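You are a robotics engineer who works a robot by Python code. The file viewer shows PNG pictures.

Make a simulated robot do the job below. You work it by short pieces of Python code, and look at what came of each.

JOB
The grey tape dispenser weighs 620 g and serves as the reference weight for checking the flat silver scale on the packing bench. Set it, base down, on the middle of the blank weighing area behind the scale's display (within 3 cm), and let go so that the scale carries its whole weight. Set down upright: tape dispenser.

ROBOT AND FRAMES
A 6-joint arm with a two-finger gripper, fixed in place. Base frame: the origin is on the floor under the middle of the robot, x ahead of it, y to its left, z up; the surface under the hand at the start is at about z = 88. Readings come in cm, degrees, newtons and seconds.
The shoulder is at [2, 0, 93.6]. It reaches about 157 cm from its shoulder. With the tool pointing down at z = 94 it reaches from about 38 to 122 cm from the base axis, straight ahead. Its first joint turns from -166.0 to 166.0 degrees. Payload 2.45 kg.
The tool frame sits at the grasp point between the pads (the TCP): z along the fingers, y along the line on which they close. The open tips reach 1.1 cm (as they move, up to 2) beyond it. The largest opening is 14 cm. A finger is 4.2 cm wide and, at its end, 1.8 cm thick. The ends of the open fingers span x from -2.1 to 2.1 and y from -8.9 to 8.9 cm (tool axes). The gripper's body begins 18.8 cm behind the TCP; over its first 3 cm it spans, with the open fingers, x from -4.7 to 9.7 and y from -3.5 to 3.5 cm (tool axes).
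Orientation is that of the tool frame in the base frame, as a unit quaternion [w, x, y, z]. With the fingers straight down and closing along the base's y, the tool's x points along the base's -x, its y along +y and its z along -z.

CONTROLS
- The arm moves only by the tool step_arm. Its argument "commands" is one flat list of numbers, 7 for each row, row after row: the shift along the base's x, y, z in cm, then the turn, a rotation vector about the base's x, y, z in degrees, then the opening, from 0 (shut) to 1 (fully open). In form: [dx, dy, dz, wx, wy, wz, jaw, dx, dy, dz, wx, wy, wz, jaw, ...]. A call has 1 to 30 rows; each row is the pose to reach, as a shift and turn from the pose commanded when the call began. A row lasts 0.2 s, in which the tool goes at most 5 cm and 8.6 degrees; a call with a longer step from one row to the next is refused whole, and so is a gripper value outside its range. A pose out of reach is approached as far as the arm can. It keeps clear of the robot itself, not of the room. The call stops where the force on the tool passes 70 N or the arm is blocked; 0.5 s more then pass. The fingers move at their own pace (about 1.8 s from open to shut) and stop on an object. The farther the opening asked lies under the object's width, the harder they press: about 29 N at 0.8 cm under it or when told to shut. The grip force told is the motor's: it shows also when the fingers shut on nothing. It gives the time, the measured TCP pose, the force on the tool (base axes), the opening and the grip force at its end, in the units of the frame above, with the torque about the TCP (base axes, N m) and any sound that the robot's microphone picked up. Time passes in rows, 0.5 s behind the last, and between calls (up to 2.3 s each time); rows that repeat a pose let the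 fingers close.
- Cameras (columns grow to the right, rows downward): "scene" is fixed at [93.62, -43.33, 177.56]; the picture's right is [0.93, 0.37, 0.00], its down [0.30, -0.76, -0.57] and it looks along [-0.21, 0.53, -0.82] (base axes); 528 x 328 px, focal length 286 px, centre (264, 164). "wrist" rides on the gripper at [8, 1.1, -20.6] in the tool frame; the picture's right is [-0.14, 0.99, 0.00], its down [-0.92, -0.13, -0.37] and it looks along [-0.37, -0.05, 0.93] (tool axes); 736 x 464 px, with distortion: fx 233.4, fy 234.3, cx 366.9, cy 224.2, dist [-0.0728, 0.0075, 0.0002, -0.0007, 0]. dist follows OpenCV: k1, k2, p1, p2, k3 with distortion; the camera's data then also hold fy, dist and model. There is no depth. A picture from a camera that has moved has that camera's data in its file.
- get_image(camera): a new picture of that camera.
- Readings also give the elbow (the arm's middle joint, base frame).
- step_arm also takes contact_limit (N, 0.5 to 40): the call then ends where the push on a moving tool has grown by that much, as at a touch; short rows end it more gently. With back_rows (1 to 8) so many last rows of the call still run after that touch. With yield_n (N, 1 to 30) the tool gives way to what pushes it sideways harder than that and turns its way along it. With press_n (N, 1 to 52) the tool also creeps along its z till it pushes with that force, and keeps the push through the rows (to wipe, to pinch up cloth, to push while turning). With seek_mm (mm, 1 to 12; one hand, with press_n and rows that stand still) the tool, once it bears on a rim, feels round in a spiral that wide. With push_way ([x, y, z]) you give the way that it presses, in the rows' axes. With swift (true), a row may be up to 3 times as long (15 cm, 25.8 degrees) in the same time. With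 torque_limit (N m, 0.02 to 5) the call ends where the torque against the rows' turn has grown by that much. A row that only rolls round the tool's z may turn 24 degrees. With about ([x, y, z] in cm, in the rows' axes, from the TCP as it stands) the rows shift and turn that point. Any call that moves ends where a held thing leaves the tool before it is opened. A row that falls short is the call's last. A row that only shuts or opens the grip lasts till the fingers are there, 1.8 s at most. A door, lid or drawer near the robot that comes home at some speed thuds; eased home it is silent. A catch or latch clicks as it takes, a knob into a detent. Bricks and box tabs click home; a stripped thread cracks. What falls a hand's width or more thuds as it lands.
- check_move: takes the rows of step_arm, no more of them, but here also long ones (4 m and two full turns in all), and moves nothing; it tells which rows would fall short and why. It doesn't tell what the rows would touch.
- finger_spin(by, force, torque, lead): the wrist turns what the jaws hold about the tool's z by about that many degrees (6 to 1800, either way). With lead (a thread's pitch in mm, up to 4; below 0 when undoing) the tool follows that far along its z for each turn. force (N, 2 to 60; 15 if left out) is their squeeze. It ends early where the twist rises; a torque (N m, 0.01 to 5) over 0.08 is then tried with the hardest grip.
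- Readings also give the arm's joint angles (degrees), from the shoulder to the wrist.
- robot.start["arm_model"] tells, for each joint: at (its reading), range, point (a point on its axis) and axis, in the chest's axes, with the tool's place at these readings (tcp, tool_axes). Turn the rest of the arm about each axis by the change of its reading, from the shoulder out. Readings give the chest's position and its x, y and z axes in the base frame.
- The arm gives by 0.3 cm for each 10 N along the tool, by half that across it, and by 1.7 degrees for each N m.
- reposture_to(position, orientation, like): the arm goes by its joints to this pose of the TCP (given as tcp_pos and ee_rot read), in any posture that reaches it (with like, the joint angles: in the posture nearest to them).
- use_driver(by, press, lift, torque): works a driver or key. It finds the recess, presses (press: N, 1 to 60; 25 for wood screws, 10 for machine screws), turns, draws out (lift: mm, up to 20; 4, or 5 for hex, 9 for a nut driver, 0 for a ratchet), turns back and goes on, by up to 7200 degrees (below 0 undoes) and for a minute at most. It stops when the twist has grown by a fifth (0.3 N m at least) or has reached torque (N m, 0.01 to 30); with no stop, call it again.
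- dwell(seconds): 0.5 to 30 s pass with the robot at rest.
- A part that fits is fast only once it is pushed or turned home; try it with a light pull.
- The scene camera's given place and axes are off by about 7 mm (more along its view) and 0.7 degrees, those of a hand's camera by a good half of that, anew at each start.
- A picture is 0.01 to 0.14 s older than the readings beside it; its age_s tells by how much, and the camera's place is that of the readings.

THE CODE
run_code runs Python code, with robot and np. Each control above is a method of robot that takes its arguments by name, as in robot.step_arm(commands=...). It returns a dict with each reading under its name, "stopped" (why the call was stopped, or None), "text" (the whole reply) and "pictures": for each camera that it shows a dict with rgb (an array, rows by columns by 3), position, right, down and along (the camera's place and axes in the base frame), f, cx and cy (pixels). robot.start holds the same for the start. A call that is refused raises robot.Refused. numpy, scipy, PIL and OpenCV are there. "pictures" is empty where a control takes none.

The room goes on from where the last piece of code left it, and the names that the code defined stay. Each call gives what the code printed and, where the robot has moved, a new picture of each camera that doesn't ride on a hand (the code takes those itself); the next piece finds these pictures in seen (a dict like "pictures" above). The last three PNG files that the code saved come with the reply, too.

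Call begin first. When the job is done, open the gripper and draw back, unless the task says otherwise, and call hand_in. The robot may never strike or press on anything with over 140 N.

Request:
begin()

```text
The code runs in /workdir/runs/start0.
time: 0.0
tcp_pos: [43.52, 46.38, 117.68]
ee_rot: [0.0, 0.0, 1.0, 0.0]
contact_force: [-0.2, -0.6, -0.2]
torque: [0.02, 0.01, -0.02]
gripper_width: 14.0
finger_force: 0.0
joint angles: [-48.1, 3.2, 0.0, 106.0, 0.0, 70.7, 48.1]
elbow: [7.73, 6.52, 163.17]
chest position: [-0.16, 0.05, 93.56]
chest axes: [[1.0, 0.0, 0.0], [0.0, 1.0, -0.0001], [0.0, 0.0001, 1.0]]
at 0 s; pictures: scene
```

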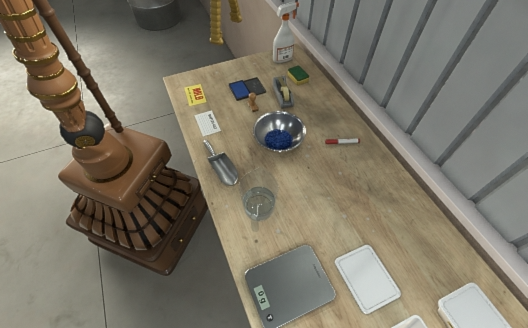

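```python
import numpy as np, cv2
from PIL import Image
for k,v in robot.start.items():
    if k!='pictures': print(k, v)
for k,v in robot.start['pictures'].items():
    print(k,{a:b for a,b in v.items() if a!='rgb'})
w=robot.get_image(camera='wrist')
print(w.keys()); print(w['text'])
pw=w['pictures']['wrist']
print({a:b for a,b in pw.items() if a!='rgb'})
Image.fromarray(pw['rgb']).resize((1472,928),Image.LANCZOS).save('w0.png')
s=robot.start['pictures']['scene']
Image.fromarray(s['rgb']).resize((1584,984),Image.LANCZOS).save('s0.png')
```

```text
stopped None
text time: 0.0
tcp_pos: [43.52, 46.38, 117.68]
ee_rot: [0.0, 0.0, 1.0, 0.0]
contact_force: [-0.2, -0.6, -0.2]
torque: [0.02, 0.01, -0.02]
gripper_width: 14.0
finger_force: 0.0
joint angles: [-48.1, 3.2, 0.0, 106.0, 0.0, 70.7, 48.1]
elbow: [7.73, 6.52, 163.17]
chest position: [-0.16, 0.05, 93.56]
chest axes: [[1.0, 0.0, 0.0], [0.0, 1.0, -0.0001], [0.0, 0.0001, 1.0]]
time 0.0
tcp_pos [43.52, 46.38, 117.68]
ee_rot [0.0, 0.0, 1.0, 0.0]
contact_force [-0.2, -0.6, -0.2]
torque [0.02, 0.01, -0.02]
gripper_width 14.0
finger_force 0.0
joint angles [-48.1, 3.2, 0.0, 106.0, 0.0, 70.7, 48.1]
elbow [7.73, 6.52, 163.17]
chest position [-0.16, 0.05, 93.56]
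chest axes [[1.0, 0.0, 0.0], [0.0, 1.0, -0.0001], [0.0, 0.0001, 1.0]]
arm_model {'at': [-48.14, 3.25, 0.0, 106.0, 0.0, 70.71, 48.09], 'range': [[-164.0, 164.0], [-84.0, 118.0], [0.0, 0.0], [2.0, 147.0], [-164.0, 164.0], [-115.0, 115.0], [-172.0, 172.0]], 'point': [[2.0, -0.01, -21.69], [2.0, -0.01, 0.03], [2.79, 0.88, 20.99], [7.84, 6.52, 69.64], [19.99, 20.07, 68.38], [43.55, 46.37, 56.05], [43.56, 46.37, 49.05]], 'axis': [[0.0, 0.0001, -1.0], [-0.7447, 0.6674, 0.0], [0.0, 0.0, 0.0], [-0.7447, 0.6674, 0.0], [0.6301, 0.7031, -0.3296], [-0.7447, 0.6674, 0.0], [0.0005, 0.0006, -1.0]], 'slides': [False, False, False, False, False, False, False], 'tcp': [43.57, 46.39, 24.05], 'tool_axes': [[-1.0, -0.0008, -0.0005], [-0.0008, 1.0, 0.0006], [0.0005, 0.0006, -1.0]]}
scene {'position': array([ 93.62, -43.33, 177.56]), 'right': array([0.9289, 0.3702, 0.    ]), 'down': array([ 0.3042, -0.7633, -0.57  ]), 'along': array([-0.211 ,  0.5295, -0.8216]), 'f': 286.4, 'cx': 264.0, 'cy': 164.0, 'age_s': 0.048}
wrist {'position': array([ 35.53,  47.43, 138.19]), 'right': array([1.365e-01, 9.906e-01, 2.000e-04]), 'down': array([ 0.9207, -0.1269,  0.369 ]), 'along': array([ 0.3656, -0.0501, -0.9295]), 'f': 233.4, 'cx': 366.9, 'cy': 224.2, 'fy': 234.3, 'dist': array([-0.0728,  0.0075,  0.0002, -0.0007,  0.    ]), 'model': 'radial', 'age_s': 0.038}
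dict_keys(['stopped', 'text', 'taken', 'pictures'])
taken
{'position': array([ 35.53,  47.43, 138.19]), 'right': array([1.365e-01, 9.906e-01, 2.000e-04]), 'down': array([ 0.9207, -0.1269,  0.369 ]), 'along': array([ 0.3656, -0.0501, -0.9295]), 'f': 233.4, 'cx': 366.9, 'cy': 224.2, 'fy': 234.3, 'dist': array([-0.0728,  0.0075,  0.0002, -0.0007,  0.    ]), 'model': 'radial', 'age_s': 0.038}
at 0 s; pictures: w0.png, s0.png
```

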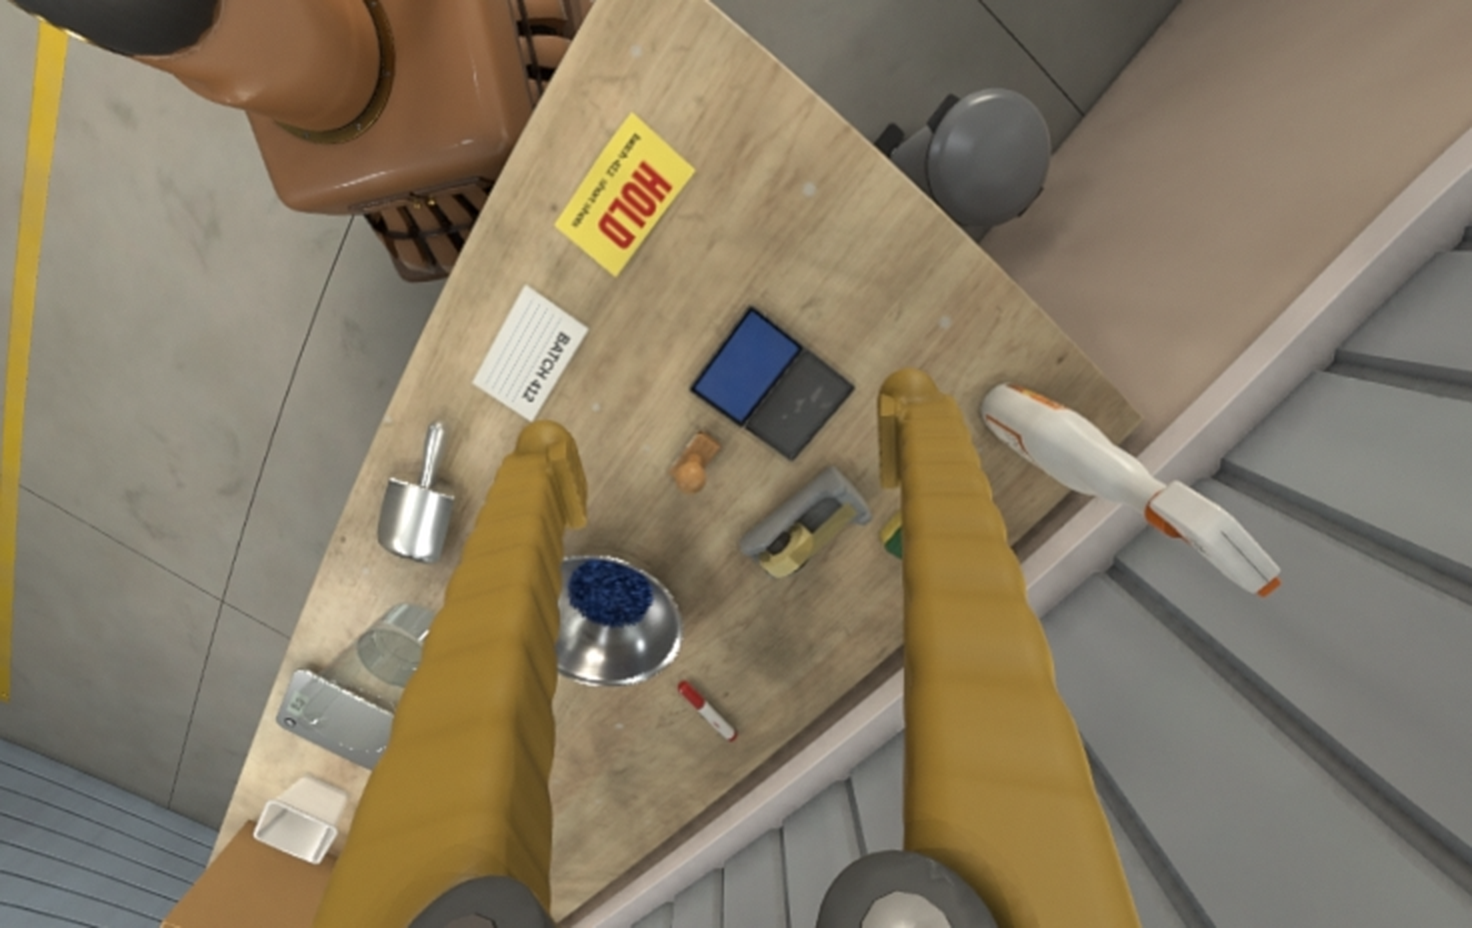

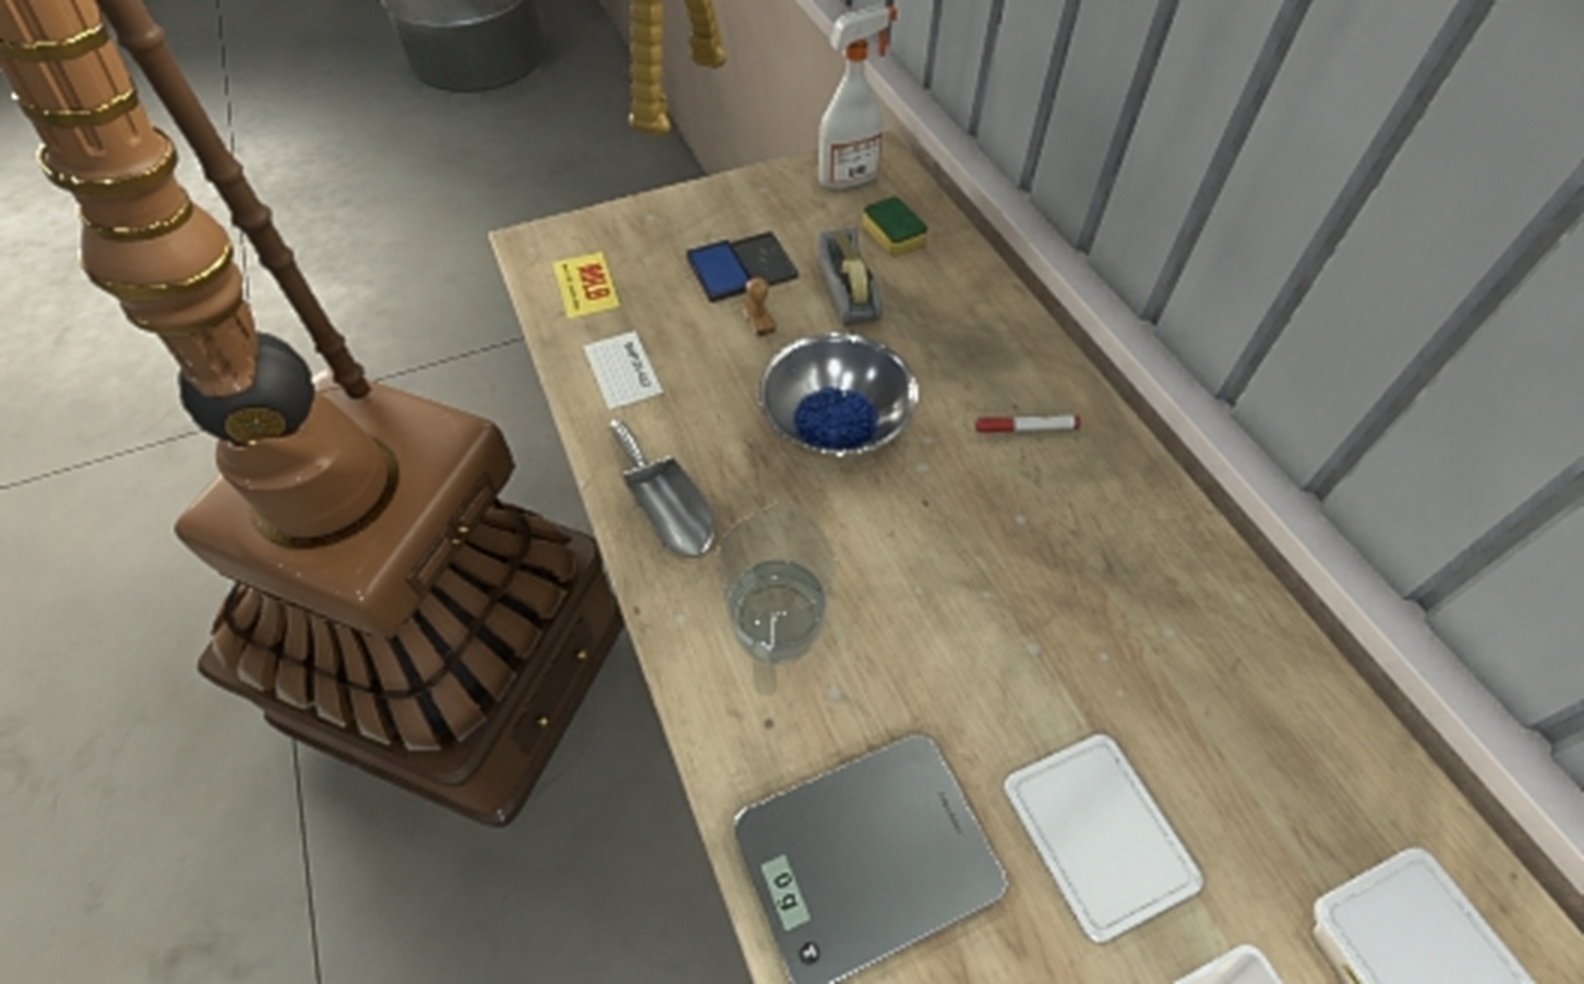

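```python
from scipy.spatial.transform import Rotation as Rot
np.set_printoptions(precision=2,suppress=True)
def Kd(p):
    K=np.array([[p['f'],0,p['cx']],[0,p.get('fy',p['f']),p['cy']],[0,0,1.]])
    d=np.array(p.get('dist',np.zeros(5)),float)
    return K,d
def ray(p,u,v):
    K,d=Kd(p)
    xy=cv2.undistortPointsIter(np.array([[[u,v]]],float),K,d,None,None,(3,100,1e-9))[0,0]
    r=xy[0]*p['right']+xy[1]*p['down']+p['along']
    return r/np.linalg.norm(r)
def onz(p,u,v,z=88):
    r=ray(p,u,v); return p['position']+r*(z-p['position'][2])/r[2]
def proj(p,P):
    P=np.atleast_2d(np.array(P,float))-p['position']
    c=np.stack([P@p['right'],P@p['down'],P@p['along']],1)
    K,d=Kd(p)
    return cv2.projectPoints(c,np.zeros(3),np.zeros(3),K,d)[0][:,0]
def tri(obs):
    A=np.zeros((3,3));b=np.zeros(3)
    for p,u,v in obs:
        r=ray(p,u,v);M=np.eye(3)-np.outer(r,r);A+=M;b+=M@p['position']
    X=np.linalg.solve(A,b)
    return X,[np.round(proj(p,X)[0]-[u,v],1).tolist() for p,u,v in obs]
def crop(p,box,sc,name):
    im=Image.fromarray(p['rgb']).crop(box); im=im.resize((im.width*sc,im.height*sc),Image.BICUBIC); im.save(name)
def wrist():
    return robot.get_image(camera='wrist')['pictures']['wrist']
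def ortho(p,x0,x1,y0,y1,z,ppc=20,name=None,grid=5):
    # picture right = +x, up = +y
    xs=np.arange(x0,x1,1/ppc);ys=np.arange(y1,y0,-1/ppc)
    X,Y=np.meshgrid(xs,ys)
    P=np.stack([X.ravel(),Y.ravel(),np.full(X.size,z)],1)-p['position']
    c=np.stack([P@p['right'],P@p['down'],P@p['along']],1)
    K,d=Kd(p);x=c[:,0]/c[:,2];y=c[:,1]/c[:,2];r2=x*x+y*y
    k=1+d[0]*r2+d[1]*r2*r2+d[4]*r2**3
    xd=x*k+2*d[2]*x*y+d[3]*(r2+2*x*x);yd=y*k+d[2]*(r2+2*y*y)+2*d[3]*x*y
    u=(K[0,0]*xd+K[0,2]).reshape(X.shape).astype('f4');v=(K[1,1]*yd+K[1,2]).reshape(X.shape).astype('f4')
    im=cv2.remap(p['rgb'],u,v,cv2.INTER_CUBIC)
    if grid:
        for gx in np.arange(np.ceil(x0/grid)*grid,x1,grid):
            for gy in np.arange(np.ceil(y0/grid)*grid,y1,grid):
                cv2.drawMarker(im,(int((gx-x0)*ppc),int((y1-gy)*ppc)),(255,0,0),cv2.MARKER_CROSS,7,1)
            cv2.putText(im,'%g'%gx,(int((gx-x0)*ppc),12),0,0.45,(255,0,0),1)
        for gy in np.arange(np.ceil(y0/grid)*grid,y1,grid):
            cv2.putText(im,'%g'%gy,(0,int((y1-gy)*ppc)),0,0.45,(255,0,0),1)
    if name: Image.fromarray(im).save(name)
    return im
S=robot.start['pictures']['scene']
for n,(u,v) in dict(disp_near=(862,318),disp_far=(838,245),stamp=(763,326),sponge=(897,235),spray=(850,178),bowl=(838,420),jug=(778,625),sc1=(735,815),sc2=(928,730),sc3=(1012,890),tablecorner=(490,232)).items():
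    print(n,onz(S,u/3,v/3))
print(tri([(S,553/3,262/3),(pw,633/2,113/2)]))
print(tri([(S,605/3,251/3),(pw,695/2,170/2)]))
print(tri([(S,612/3,407/3),(pw,472/2,382/2)]))
print('spray top',tri([(S,893/3,13/3),(pw,1270/2,588/2)]))
print('stamp top',tri([(S,756/3,290/3),(pw,689/2,476/2)]))
ortho(S,20,130,-50,90,88,8,'o0.png',10)
ortho(pw,30,90,20,90,88,14,'o1.png',5)
```

```text
disp_near [68.64 47.25 88.  ]
disp_far [59.75 61.35 88.  ]
stamp [55.71 40.31 88.  ]
sponge [67.7  67.13 88.  ]
spray [55.73 78.38 88.  ]
bowl [72.01 27.65 88.  ]
jug [76.   -3.43 88.  ]
sc1 [ 79.94 -24.48  88.  ]
sc2 [95.48 -8.89 88.  ]
sc3 [107.46 -21.    88.  ]
tablecorner [ 6.76 43.64 88.  ]
(array([21.  , 40.1 , 89.11]), [[0.4, 0.1], [-0.6, -0.9]])
(array([26.89, 45.11, 89.24]), [[-0.4, -0.1], [0.7, 1.0]])
(array([43.24, 17.55, 89.2 ]), [[-0.2, -0.0], [0.3, 0.2]])
spray top (array([ 59.81,  81.26, 114.91]), [[0.2, -0.5], [-1.7, -0.8]])
stamp top (array([54.95, 40.13, 94.82]), [[0.0, -0.0], [-0.0, -0.1]])
at 0 s; pictures: o0.png, o1.png
```

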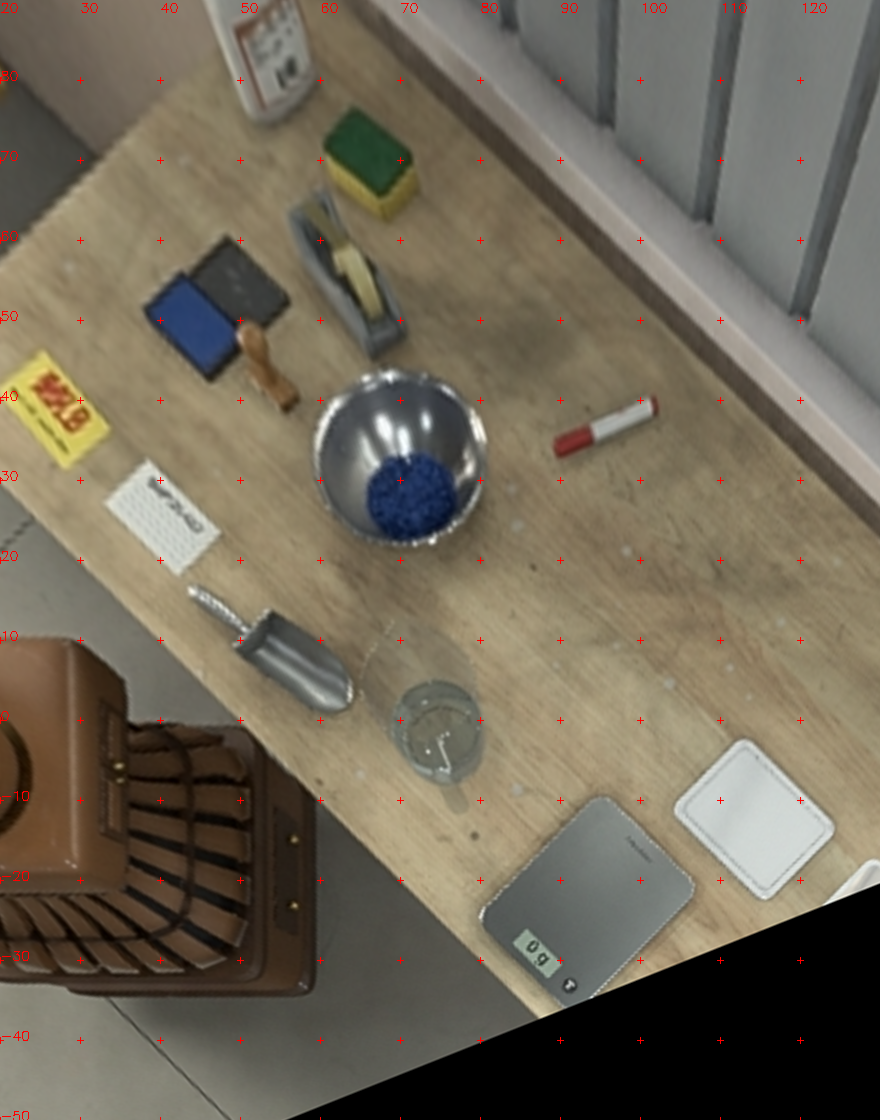

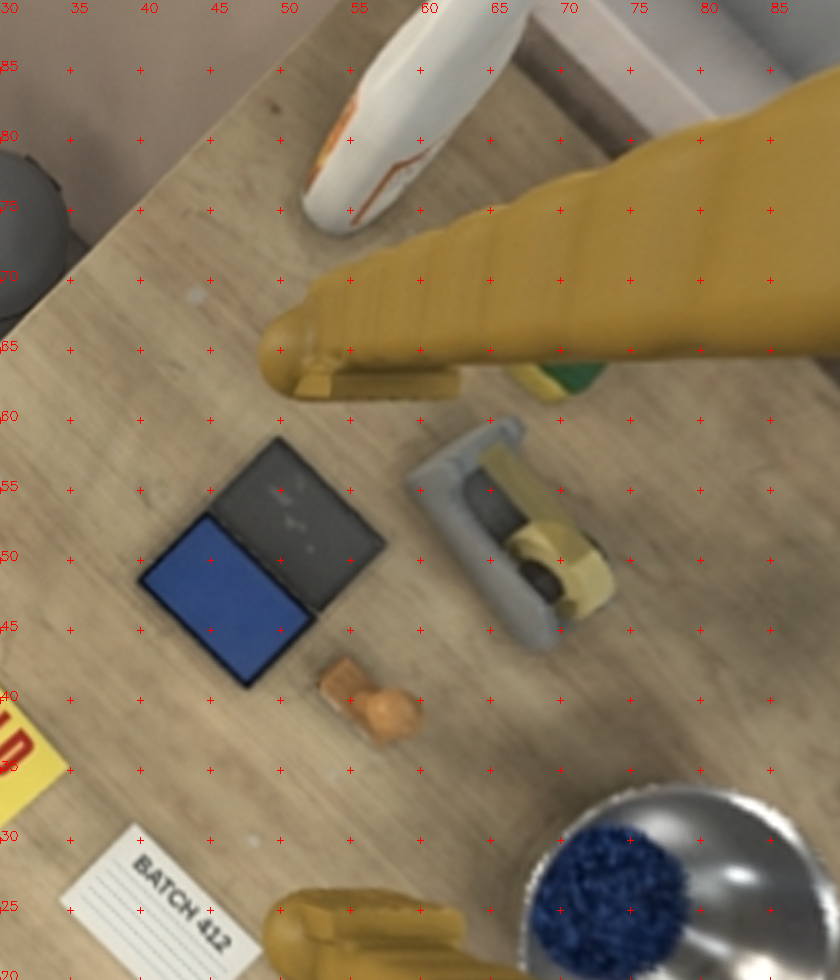

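```python
def Rq(q): return Rot.from_quat([q[1],q[2],q[3],q[0]])
R0=Rq([0,0,1,0])
def Rz(a): return Rot.from_euler('z',a,degrees=True)
cmd={'p':np.array(robot.start['tcp_pos'],float),'R':Rq(robot.start['ee_rot']),'j':1.0}
last=robot.start
def rows_to(p,R,j,step=3.0,rstep=6.0,hold=0,smooth=True):
    dp=np.array(p,float)-cmd['p']; rv=(R*cmd['R'].inv()).as_rotvec(degrees=True)
    f=1.5 if smooth else 1
    n=max(1,int(np.ceil(max(np.linalg.norm(dp)*f/step,np.linalg.norm(rv)*f/rstep))))
    rows=[]
    for i in range(1,n+1):
        t=i/n
        if smooth: t=3*t*t-2*t**3
        rows.append(list(dp*t)+list(rv*t)+[j])
    rows+= [rows[-1]]*hold
    return rows
def show(r):
    print({k:r.get(k) for k in ['time','tcp_pos','ee_rot','contact_force','torque','gripper_width','finger_force','joint angles','stopped']})
    for l in r['text'].split('\n'):
        if 'sound' in l or 'heard' in l or 'thud' in l: print(l)
def go(p=None,R=None,j=None,step=3.5,rstep=7.0,hold=0,smooth=True,quiet=False,**kw):
    global last
    p=cmd['p'] if p is None else np.array(p,float); R=cmd['R'] if R is None else R; j=cmd['j'] if j is None else j
    rows=rows_to(p,R,j,step,rstep,hold,smooth)
    assert len(rows)<=30,len(rows)
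    r=robot.step_arm(commands=[float(x) for row in rows for x in row],**kw)
    last=r
    if r['stopped']:
        cmd['p']=np.array(r['tcp_pos'],float); cmd['R']=Rq(r['ee_rot'])
    else:
        cmd['p']=p.copy(); cmd['R']=R
    cmd['j']=j
    if not quiet: show(r)
    return r
print(robot.check_move(commands=[float(x) for row in rows_to([64.5,51,117.7],Rz(-58)*R0,1.0) for x in row])['text'])
r=go([64.5,51,117.7],Rz(-58)*R0,hold=2)
print(r['text'])
w1=wrist()
Image.fromarray(w1['rgb']).resize((1472,928),Image.LANCZOS).save('w1.png')
```

```text
every row is in reach
{'time': 3.1, 'tcp_pos': [64.52, 51.17, 117.73], 'ee_rot': [-0.001, 0.482, 0.876, 0.0], 'contact_force': [-0.5, 0.5, -0.9], 'torque': [0.0, 0.0, -0.02], 'gripper_width': 14.0, 'finger_force': 0.1, 'joint angles': [-39.2, 18.0, 0.0, 86.4, 0.1, 75.7, 96.9], 'stopped': None}
time: 3.1
tcp_pos: [64.52, 51.17, 117.73]
ee_rot: [-0.001, 0.482, 0.876, 0.0]
contact_force: [-0.5, 0.5, -0.9]
mean force: [-0.13, -0.13, 0.08]
torque: [0.0, 0.0, -0.02]
gripper_width: 14.0
finger_force: 0.1
joint angles: [-39.2, 18.0, 0.0, 86.4, 0.1, 75.7, 96.9]
elbow: [22.36, 16.84, 158.77]
joints allow a turn about the tool's z of: [70.0, -270.0]
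chest position: [-0.15, 0.05, 93.56]
chest axes: [[1.0, 0.0, -0.0001], [0.0, 1.0, -0.0001], [0.0001, 0.0001, 1.0]]
at 3 s; pictures: scene, w1.png
```

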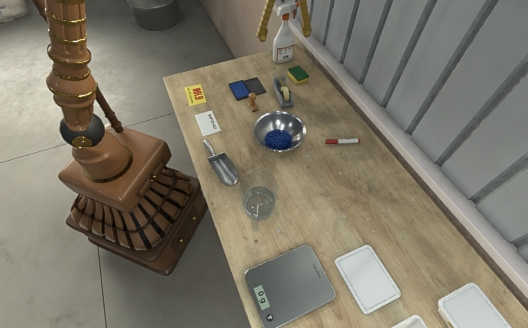

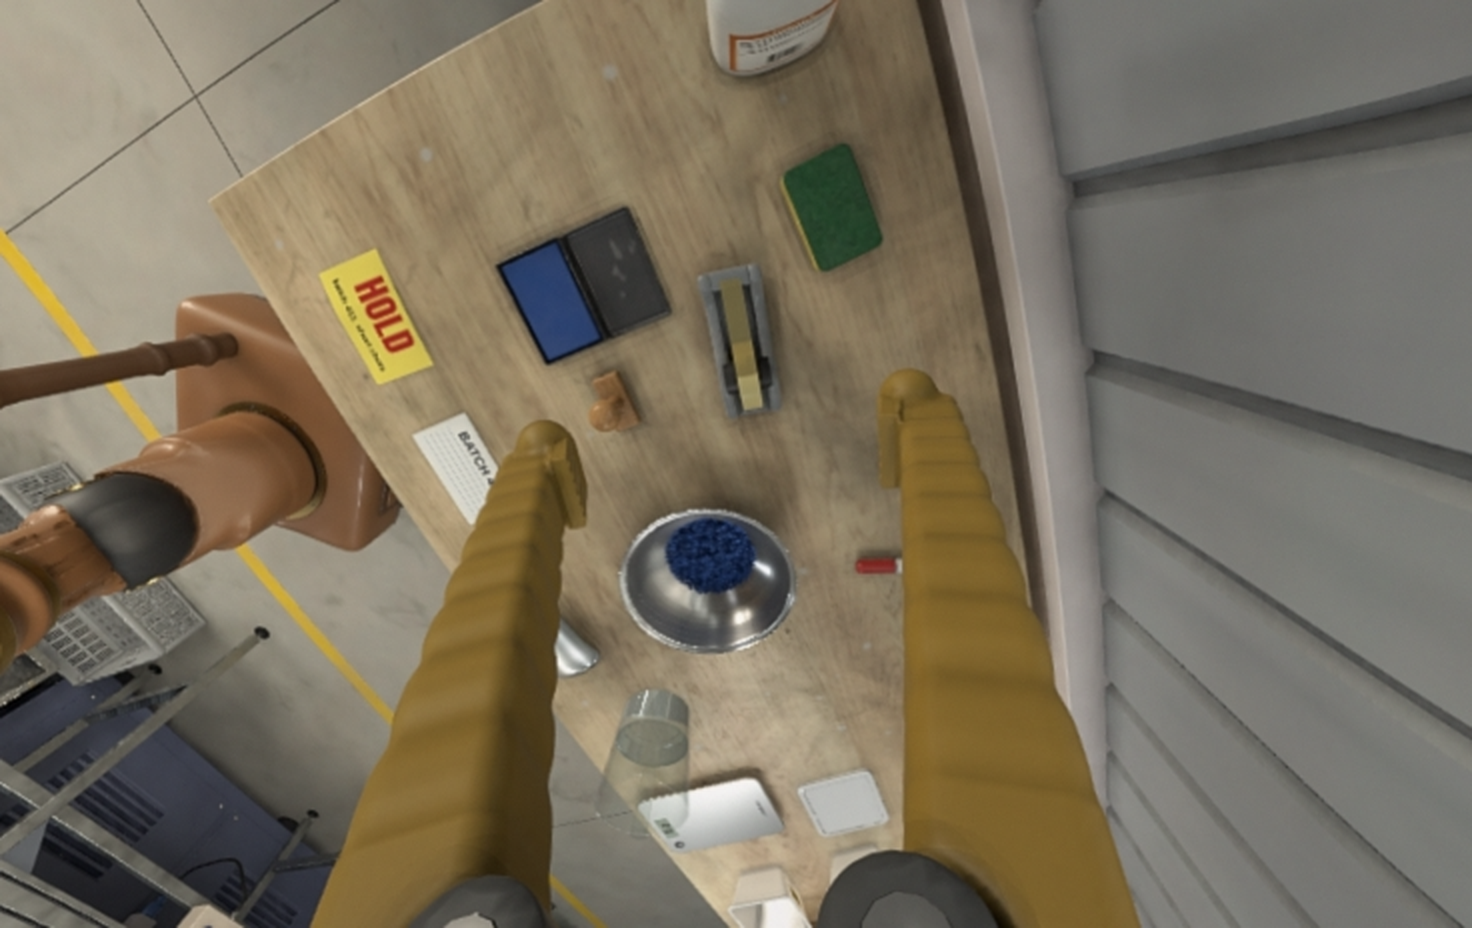

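```python
r=go([64.5,51,122],hold=0,quiet=True)
print(robot.check_move(commands=[float(x) for row in rows_to([88,10,122],Rz(-43)*R0,1.0,3.5,7) for x in row])['text'])
r=go([88,10,122],Rz(-43)*R0,hold=2)
w2=wrist()
r=go([97,-22,122],hold=2)
w3=wrist()
Image.fromarray(w2['rgb']).resize((1472,928),Image.LANCZOS).save('w2.png')
Image.fromarray(w3['rgb']).resize((1472,928),Image.LANCZOS).save('w3.png')
```

```text
every row is in reach
{'time': 8.7, 'tcp_pos': [88.0, 9.98, 121.94], 'ee_rot': [0.002, 0.367, 0.93, 0.0], 'contact_force': [0.7, -0.4, 0.2], 'torque': [-0.03, 0.01, 0.0], 'gripper_width': 14.0, 'finger_force': 0.1, 'joint angles': [-6.7, 22.7, 0.0, 74.8, -0.1, 82.5, 49.8], 'stopped': None}
{'time': 12.2, 'tcp_pos': [97.08, -21.88, 122.02], 'ee_rot': [0.002, 0.367, 0.93, 0.0], 'contact_force': [-0.2, -1.3, -0.2], 'torque': [0.0, -0.01, 0.02], 'gripper_width': 14.0, 'finger_force': 0.0, 'joint angles': [13.0, 33.4, 0.0, 56.8, 0.0, 89.7, 30.1], 'stopped': None}
at 12 s; pictures: scene, w2.png, w3.png
```

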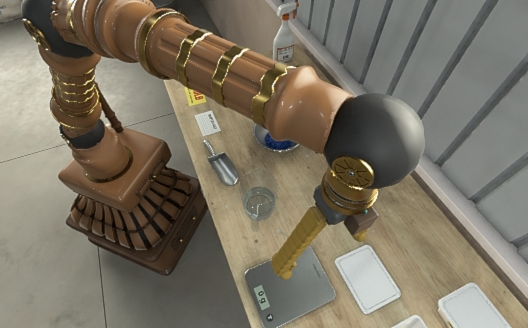

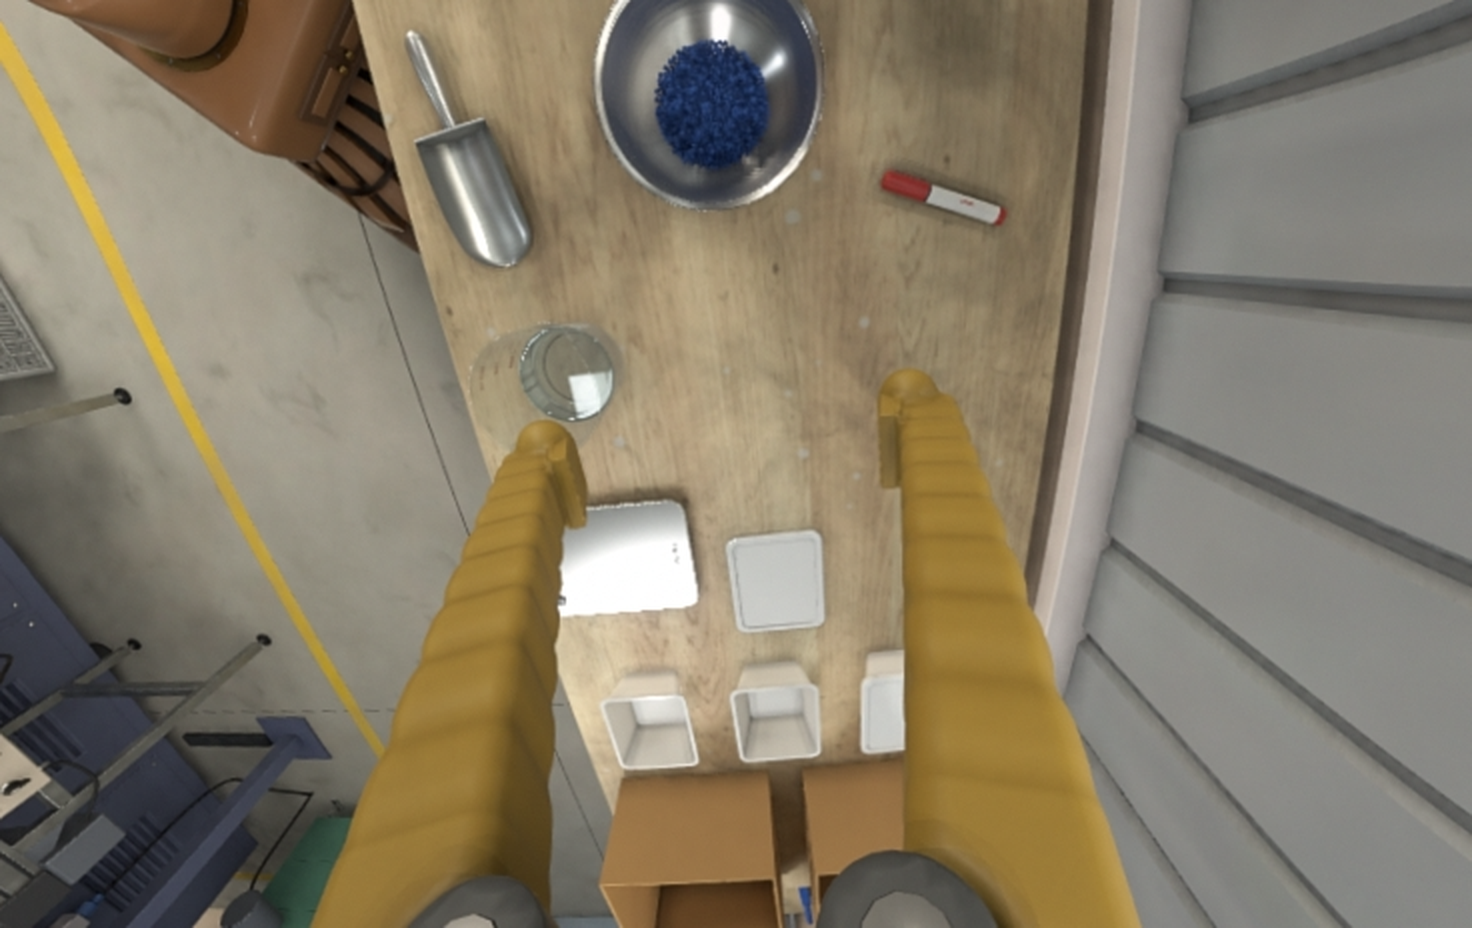

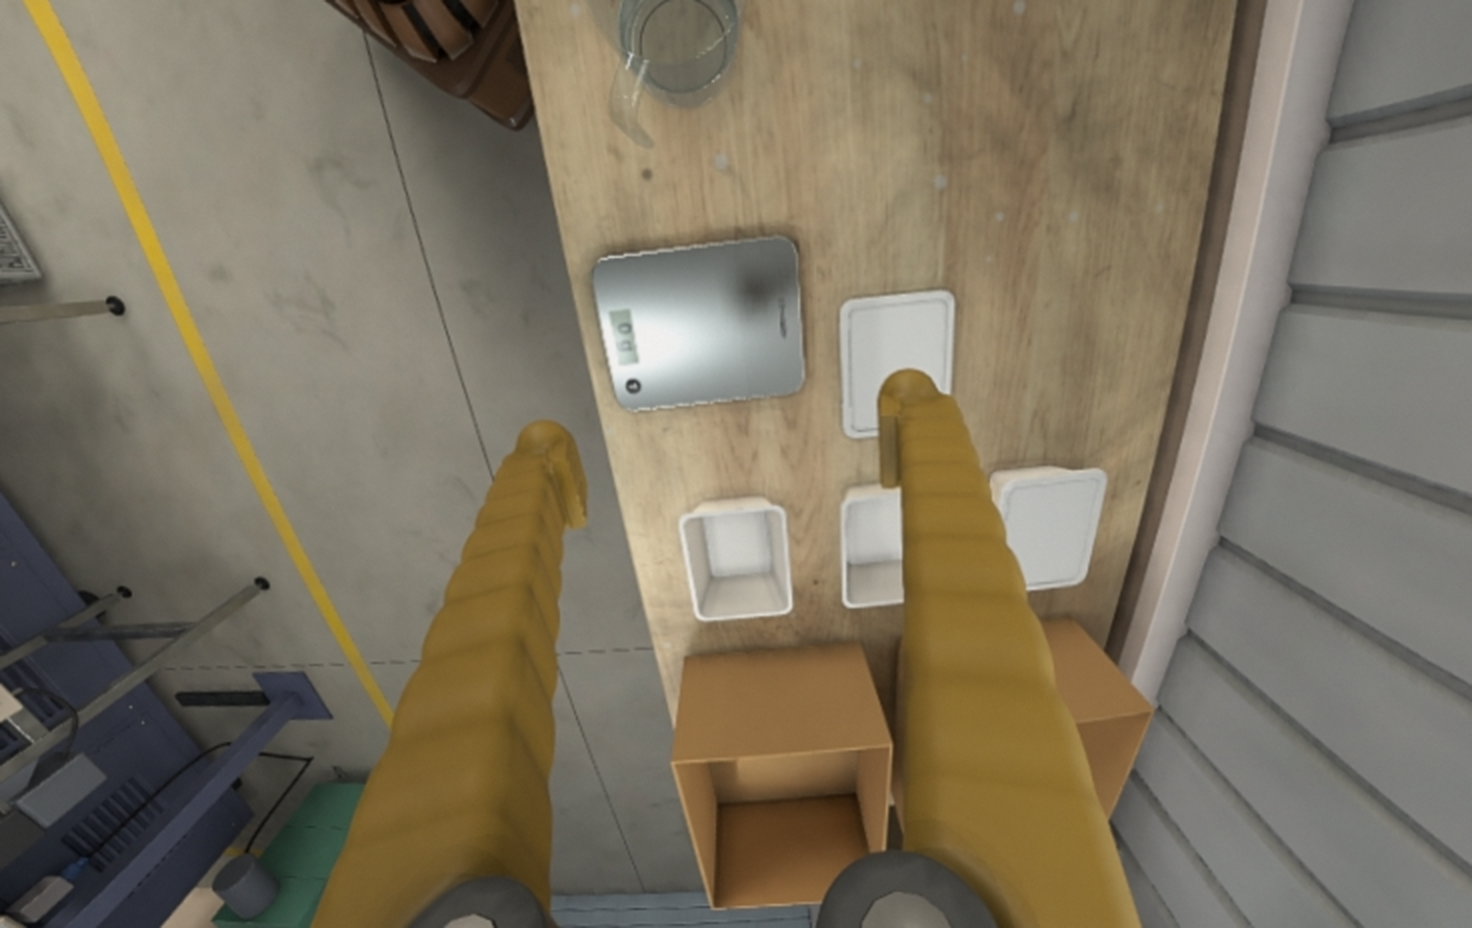

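```python
r=go([96,-22,102],hold=2)
w4=wrist()
Image.fromarray(w4['rgb']).resize((1472,928),Image.LANCZOS).save('w4.png')
a=ortho(w3,76,112,-40,-4,90,22,None,5)
b=ortho(w4,76,112,-40,-4,90,22,None,5)
Image.fromarray(np.hstack([a,b])).save('o2.png')
```

```text
{'time': 14.5, 'tcp_pos': [95.87, -21.91, 102.02], 'ee_rot': [0.002, 0.367, 0.93, 0.0], 'contact_force': [-0.7, 0.8, -0.1], 'torque': [-0.01, 0.01, 0.0], 'gripper_width': 14.0, 'finger_force': 0.0, 'joint angles': [13.2, 34.2, 0.0, 76.5, -0.1, 69.3, 30.0], 'stopped': None}
at 15 s; pictures: scene, w4.png, o2.png
```

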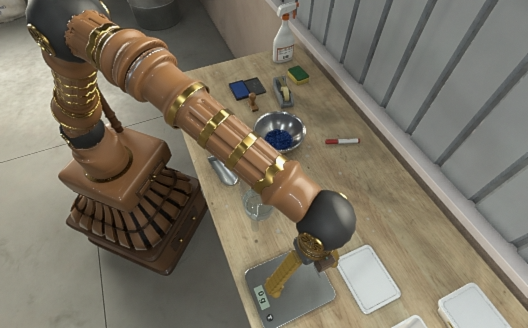

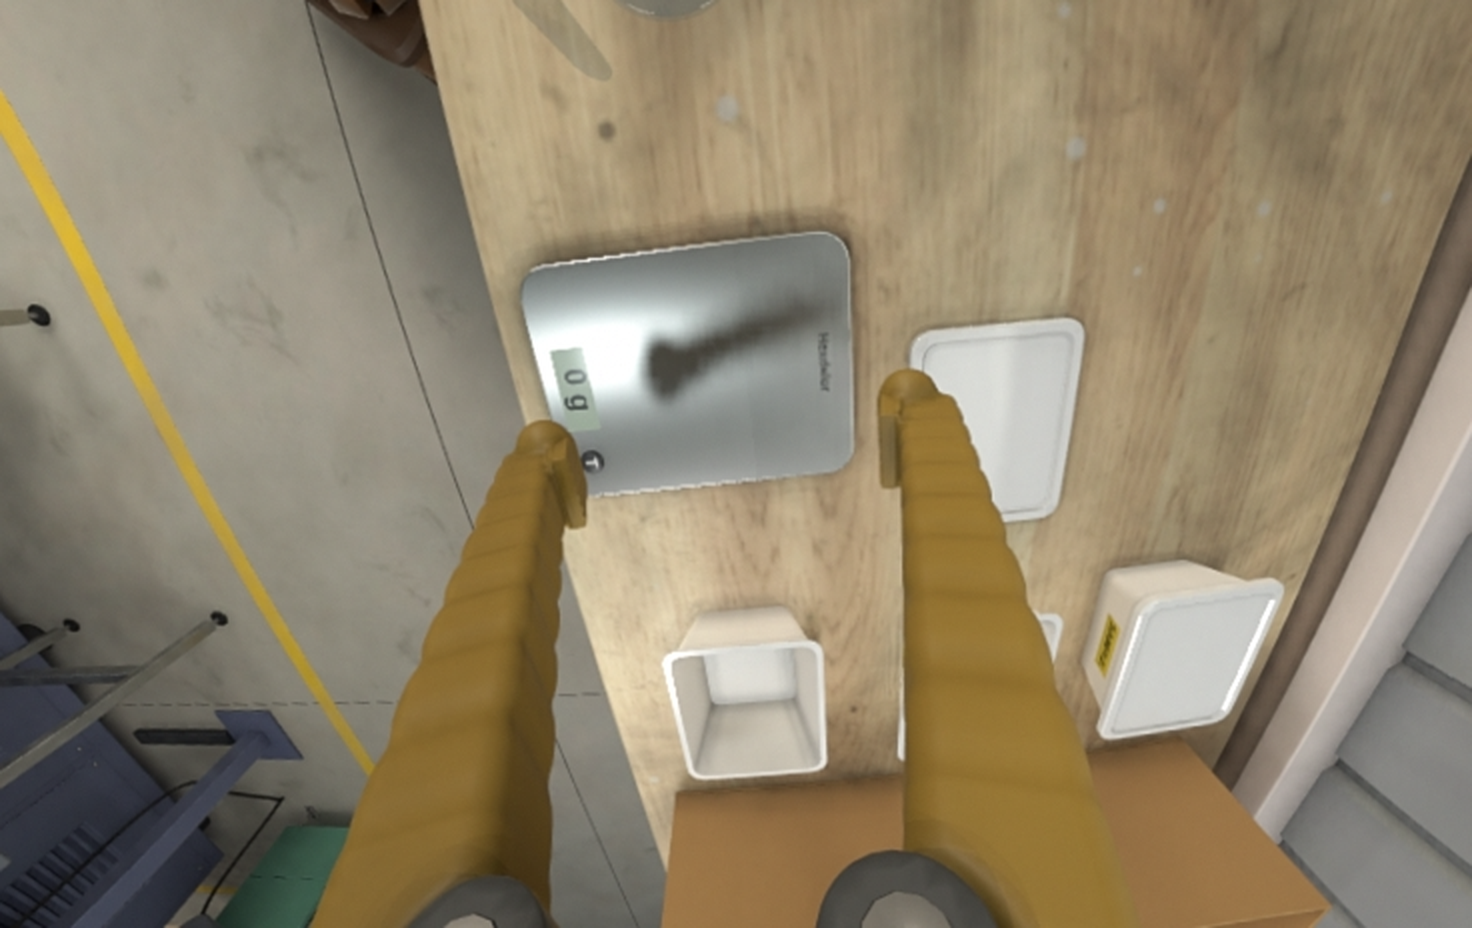

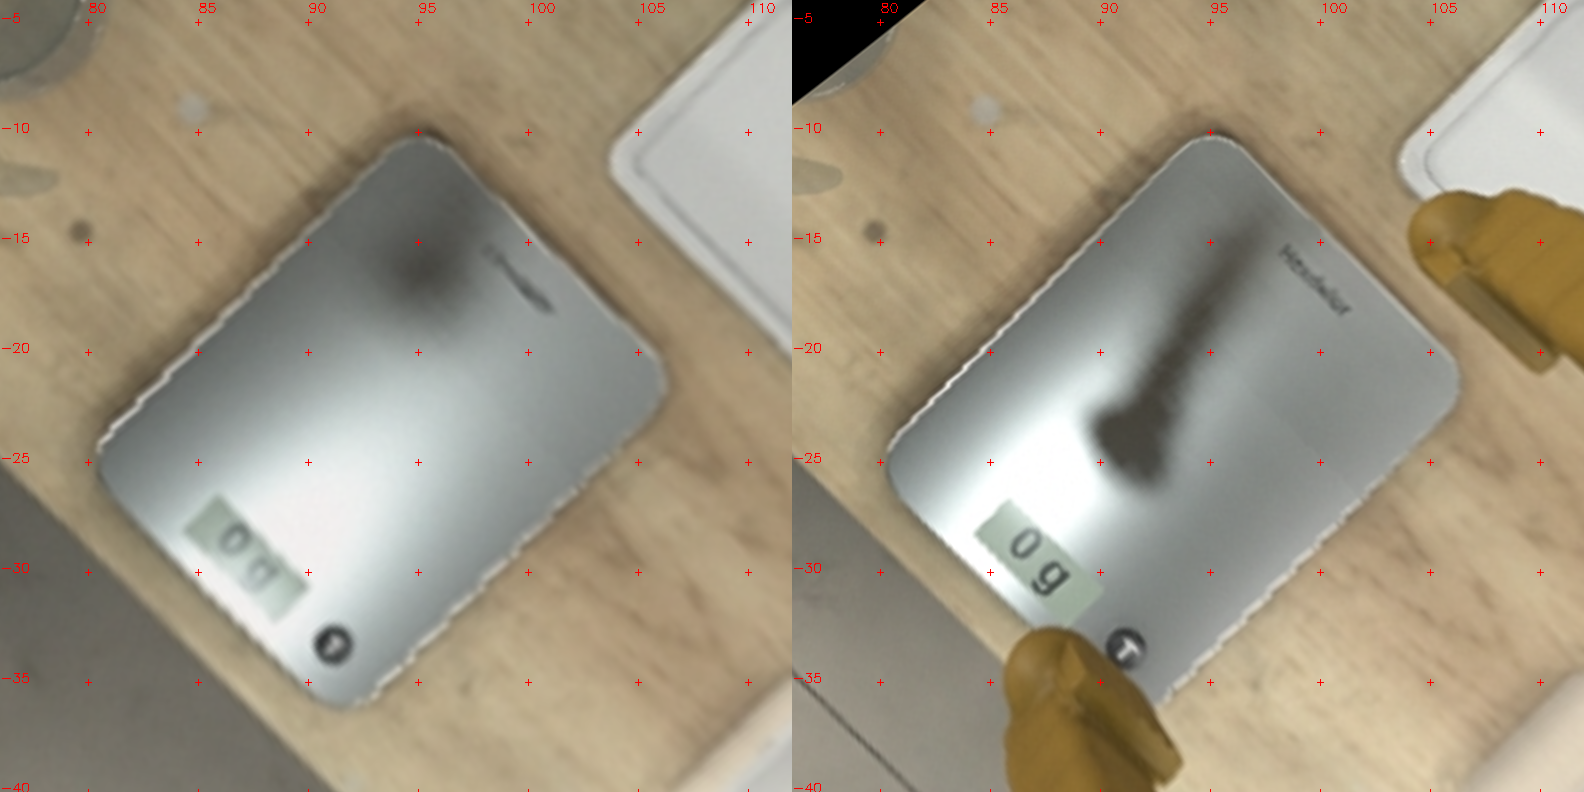

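```python
print('dark spot',tri([(w4,606/2,130/2),(w3,647/2,174/2),(S,768/3,723/3)]))
print('light spot',tri([(w4,727/2,108/2),(w3,721/2,161/2),(w2,620/2,442/2)]))
print('light spot2',tri([(w4,1076/2,148/2),(w3,940/2,183/2),(w2,803/2,453/2)]))
print('light spot3',tri([(w4,1160/2,206/2),(w3,999/2,216/2),(w2,856/2,476/2)]))
print('T',tri([(w4,593/2,461/2),(w3,633/2,386/2),(w2,560/2,600/2),(w1,680/2,845/2)]))
print('T',tri([(w4,593/2,461/2),(w3,633/2,386/2),(S,809/3,953/3)]))
print('logo',tri([(w4,823/2,362/2),(w3,783/2,319/2),(w2,676/2,553/2)]))
r=go([96,-22,122],quiet=True)
r=go([88,15,122],quiet=True)
r=go([64.5,51,120],Rz(-58)*R0,quiet=True)
r=go([64.5,51,104],hold=2)
w5=wrist()
Image.fromarray(w5['rgb']).resize((1472,928),Image.LANCZOS).save('w5.png')
crop(w5,(290,110,450,290),6,'w5c.png')
```

```text
dark spot (array([ 79.32, -14.49,  88.25]), [[0.7, 1.0], [-0.2, 0.0], [-0.2, -0.3]])
light spot (array([84.7 , -8.68, 88.51]), [[1.0, 0.8], [0.4, -0.0], [-0.9, -0.3]])
light spot2 (array([103.56,   4.6 ,  88.45]), [[-0.6, 0.9], [0.5, -0.5], [-0.2, -0.0]])
light spot3 (array([110.93,   6.57,  88.6 ]), [[-0.6, 0.0], [0.7, 0.0], [-0.3, -0.1]])
T (array([ 91.45, -33.01,  90.5 ]), [[1.6, 0.2], [1.1, 0.0], [-0.1, 0.4], [-1.3, 0.0]])
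T (array([ 91.28, -33.42,  89.88]), [[0.3, -0.1], [-0.0, 0.3], [-0.2, -0.1]])
logo (array([ 99.83, -16.79,  89.38]), [[-0.3, -0.4], [-0.2, 0.0], [0.3, 0.2]])
{'time': 26.7, 'tcp_pos': [64.52, 51.04, 103.93], 'ee_rot': [0.001, 0.483, 0.875, 0.001], 'contact_force': [-0.3, -0.2, -0.6], 'torque': [-0.01, 0.0, -0.01], 'gripper_width': 14.0, 'finger_force': 0.0, 'joint angles': [-39.2, 21.1, 0.0, 96.5, -0.1, 62.3, 97.1], 'stopped': None}
at 27 s; pictures: scene, w5.png, w5c.png
```

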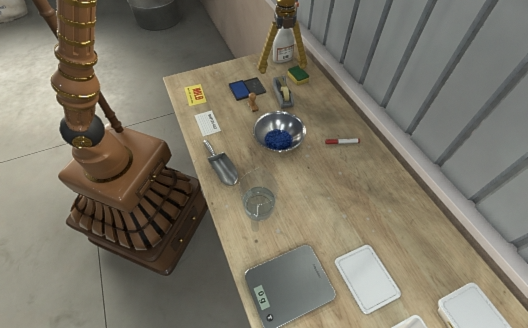

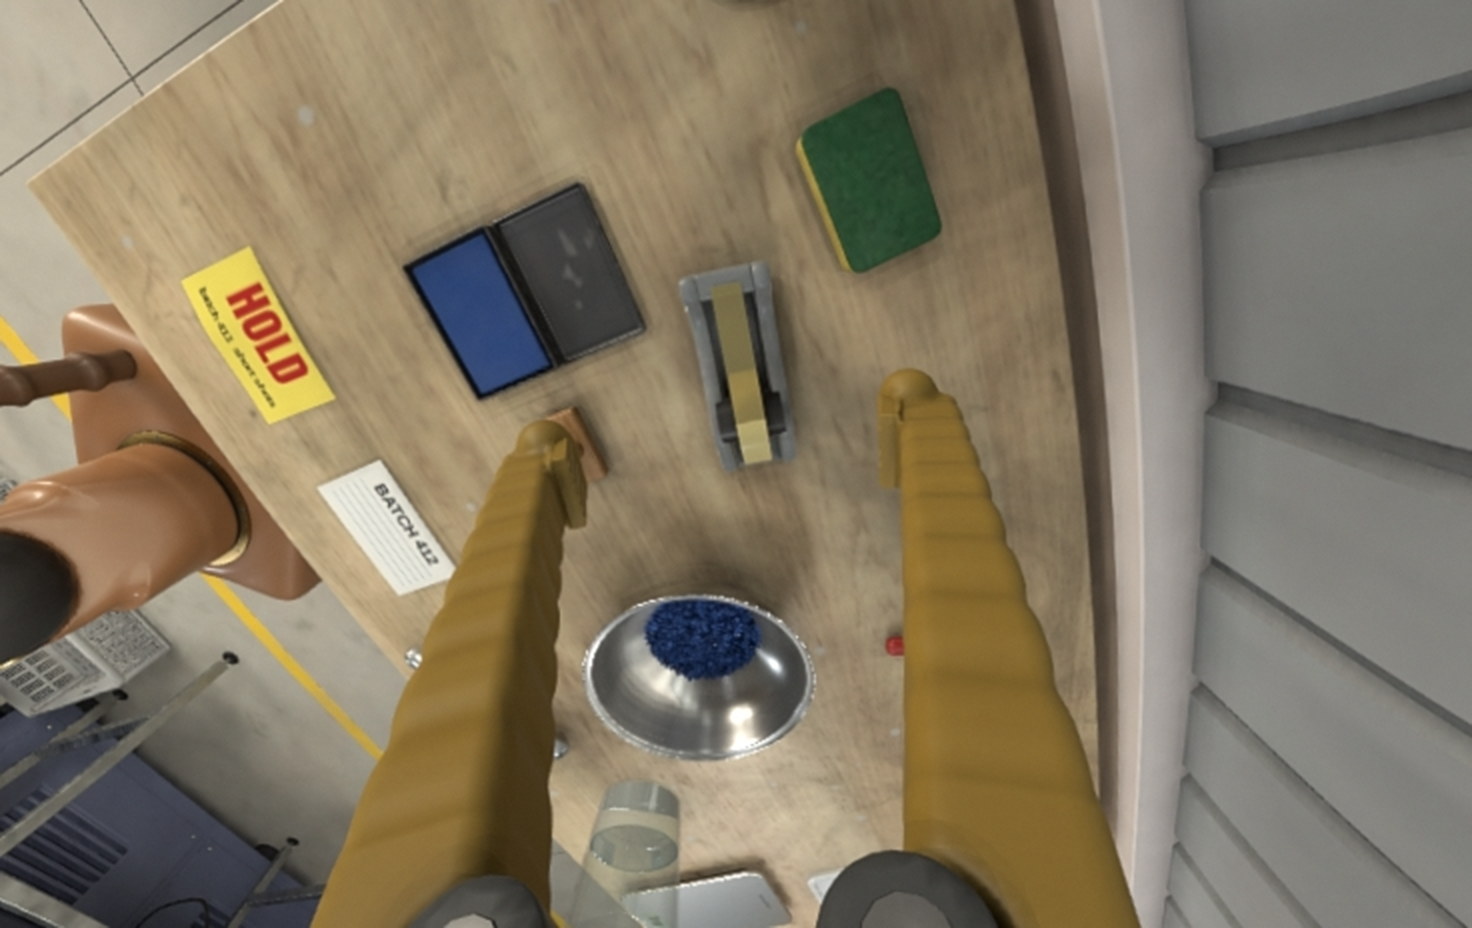

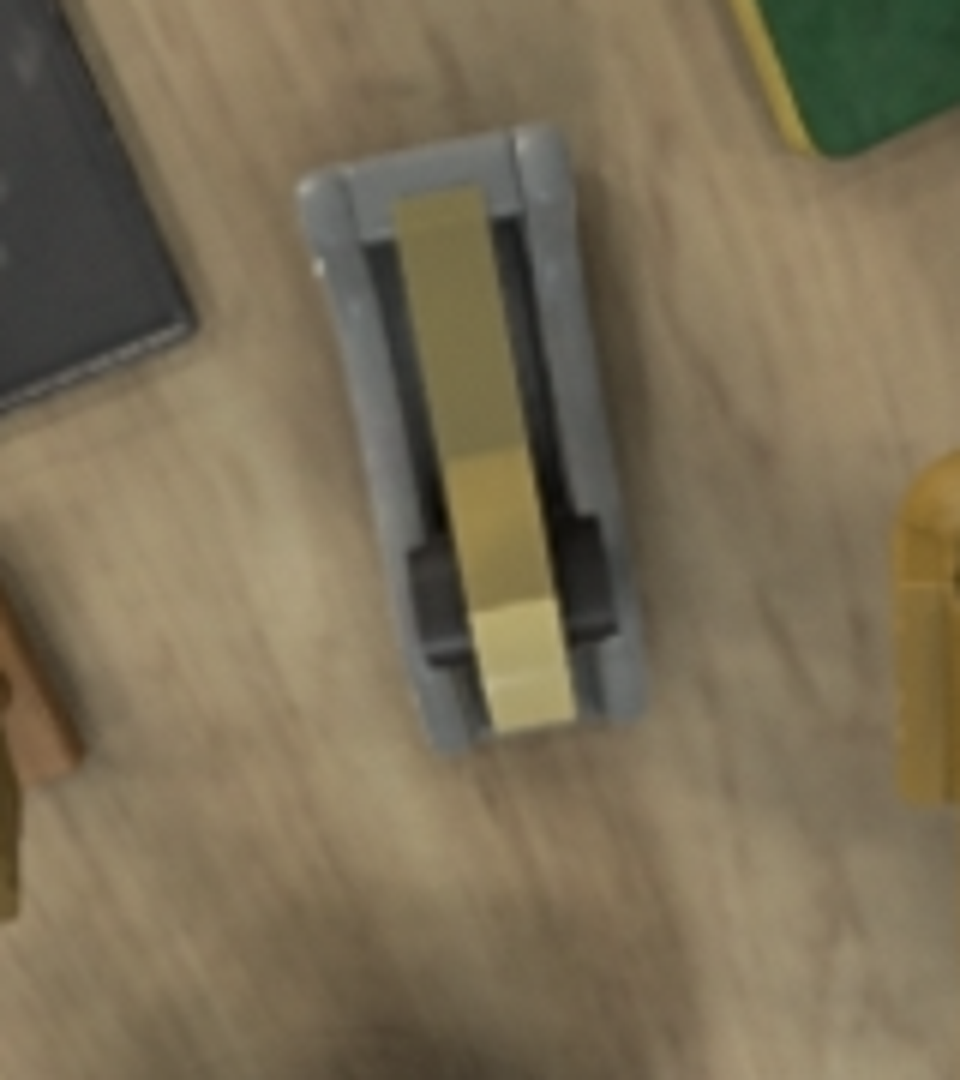

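```python
crop(pw,(355,215,455,305),10,'w0c.png')
a=ortho(w5,54,76,39,63,91,32,None,2)
b=ortho(w1,54,76,39,63,91,32,None,2)
Image.fromarray(np.hstack([a,b])).save('o3.png')
crop(S,(260,65,310,115),16,'s0c.png')
print('spot',tri([(w5,305/2,115/2),(w1,425/2,155/2),(pw,808/2,189/2)]))
print('card',tri([(w5,335/2,399/2),(w1,433/2,364/2),(pw,618/2,277/2)]))
print('card',tri([(w5,381/2,460/2),(w1,464/2,412/2),(pw,588/2,329/2)]))
```

```text
spot (array([29.6 , 55.69, 88.7 ]), [[1.0, 2.3], [-0.5, -0.1], [1.4, -0.6]])
card (array([35.05, 35.85, 88.95]), [[0.6, 0.4], [-0.6, -0.0], [0.3, -0.1]])
card (array([39.55, 31.7 , 88.77]), [[0.3, 0.7], [-0.3, 0.3], [0.8, -0.5]])
at 27 s; pictures: w0c.png, o3.png, s0c.png
```

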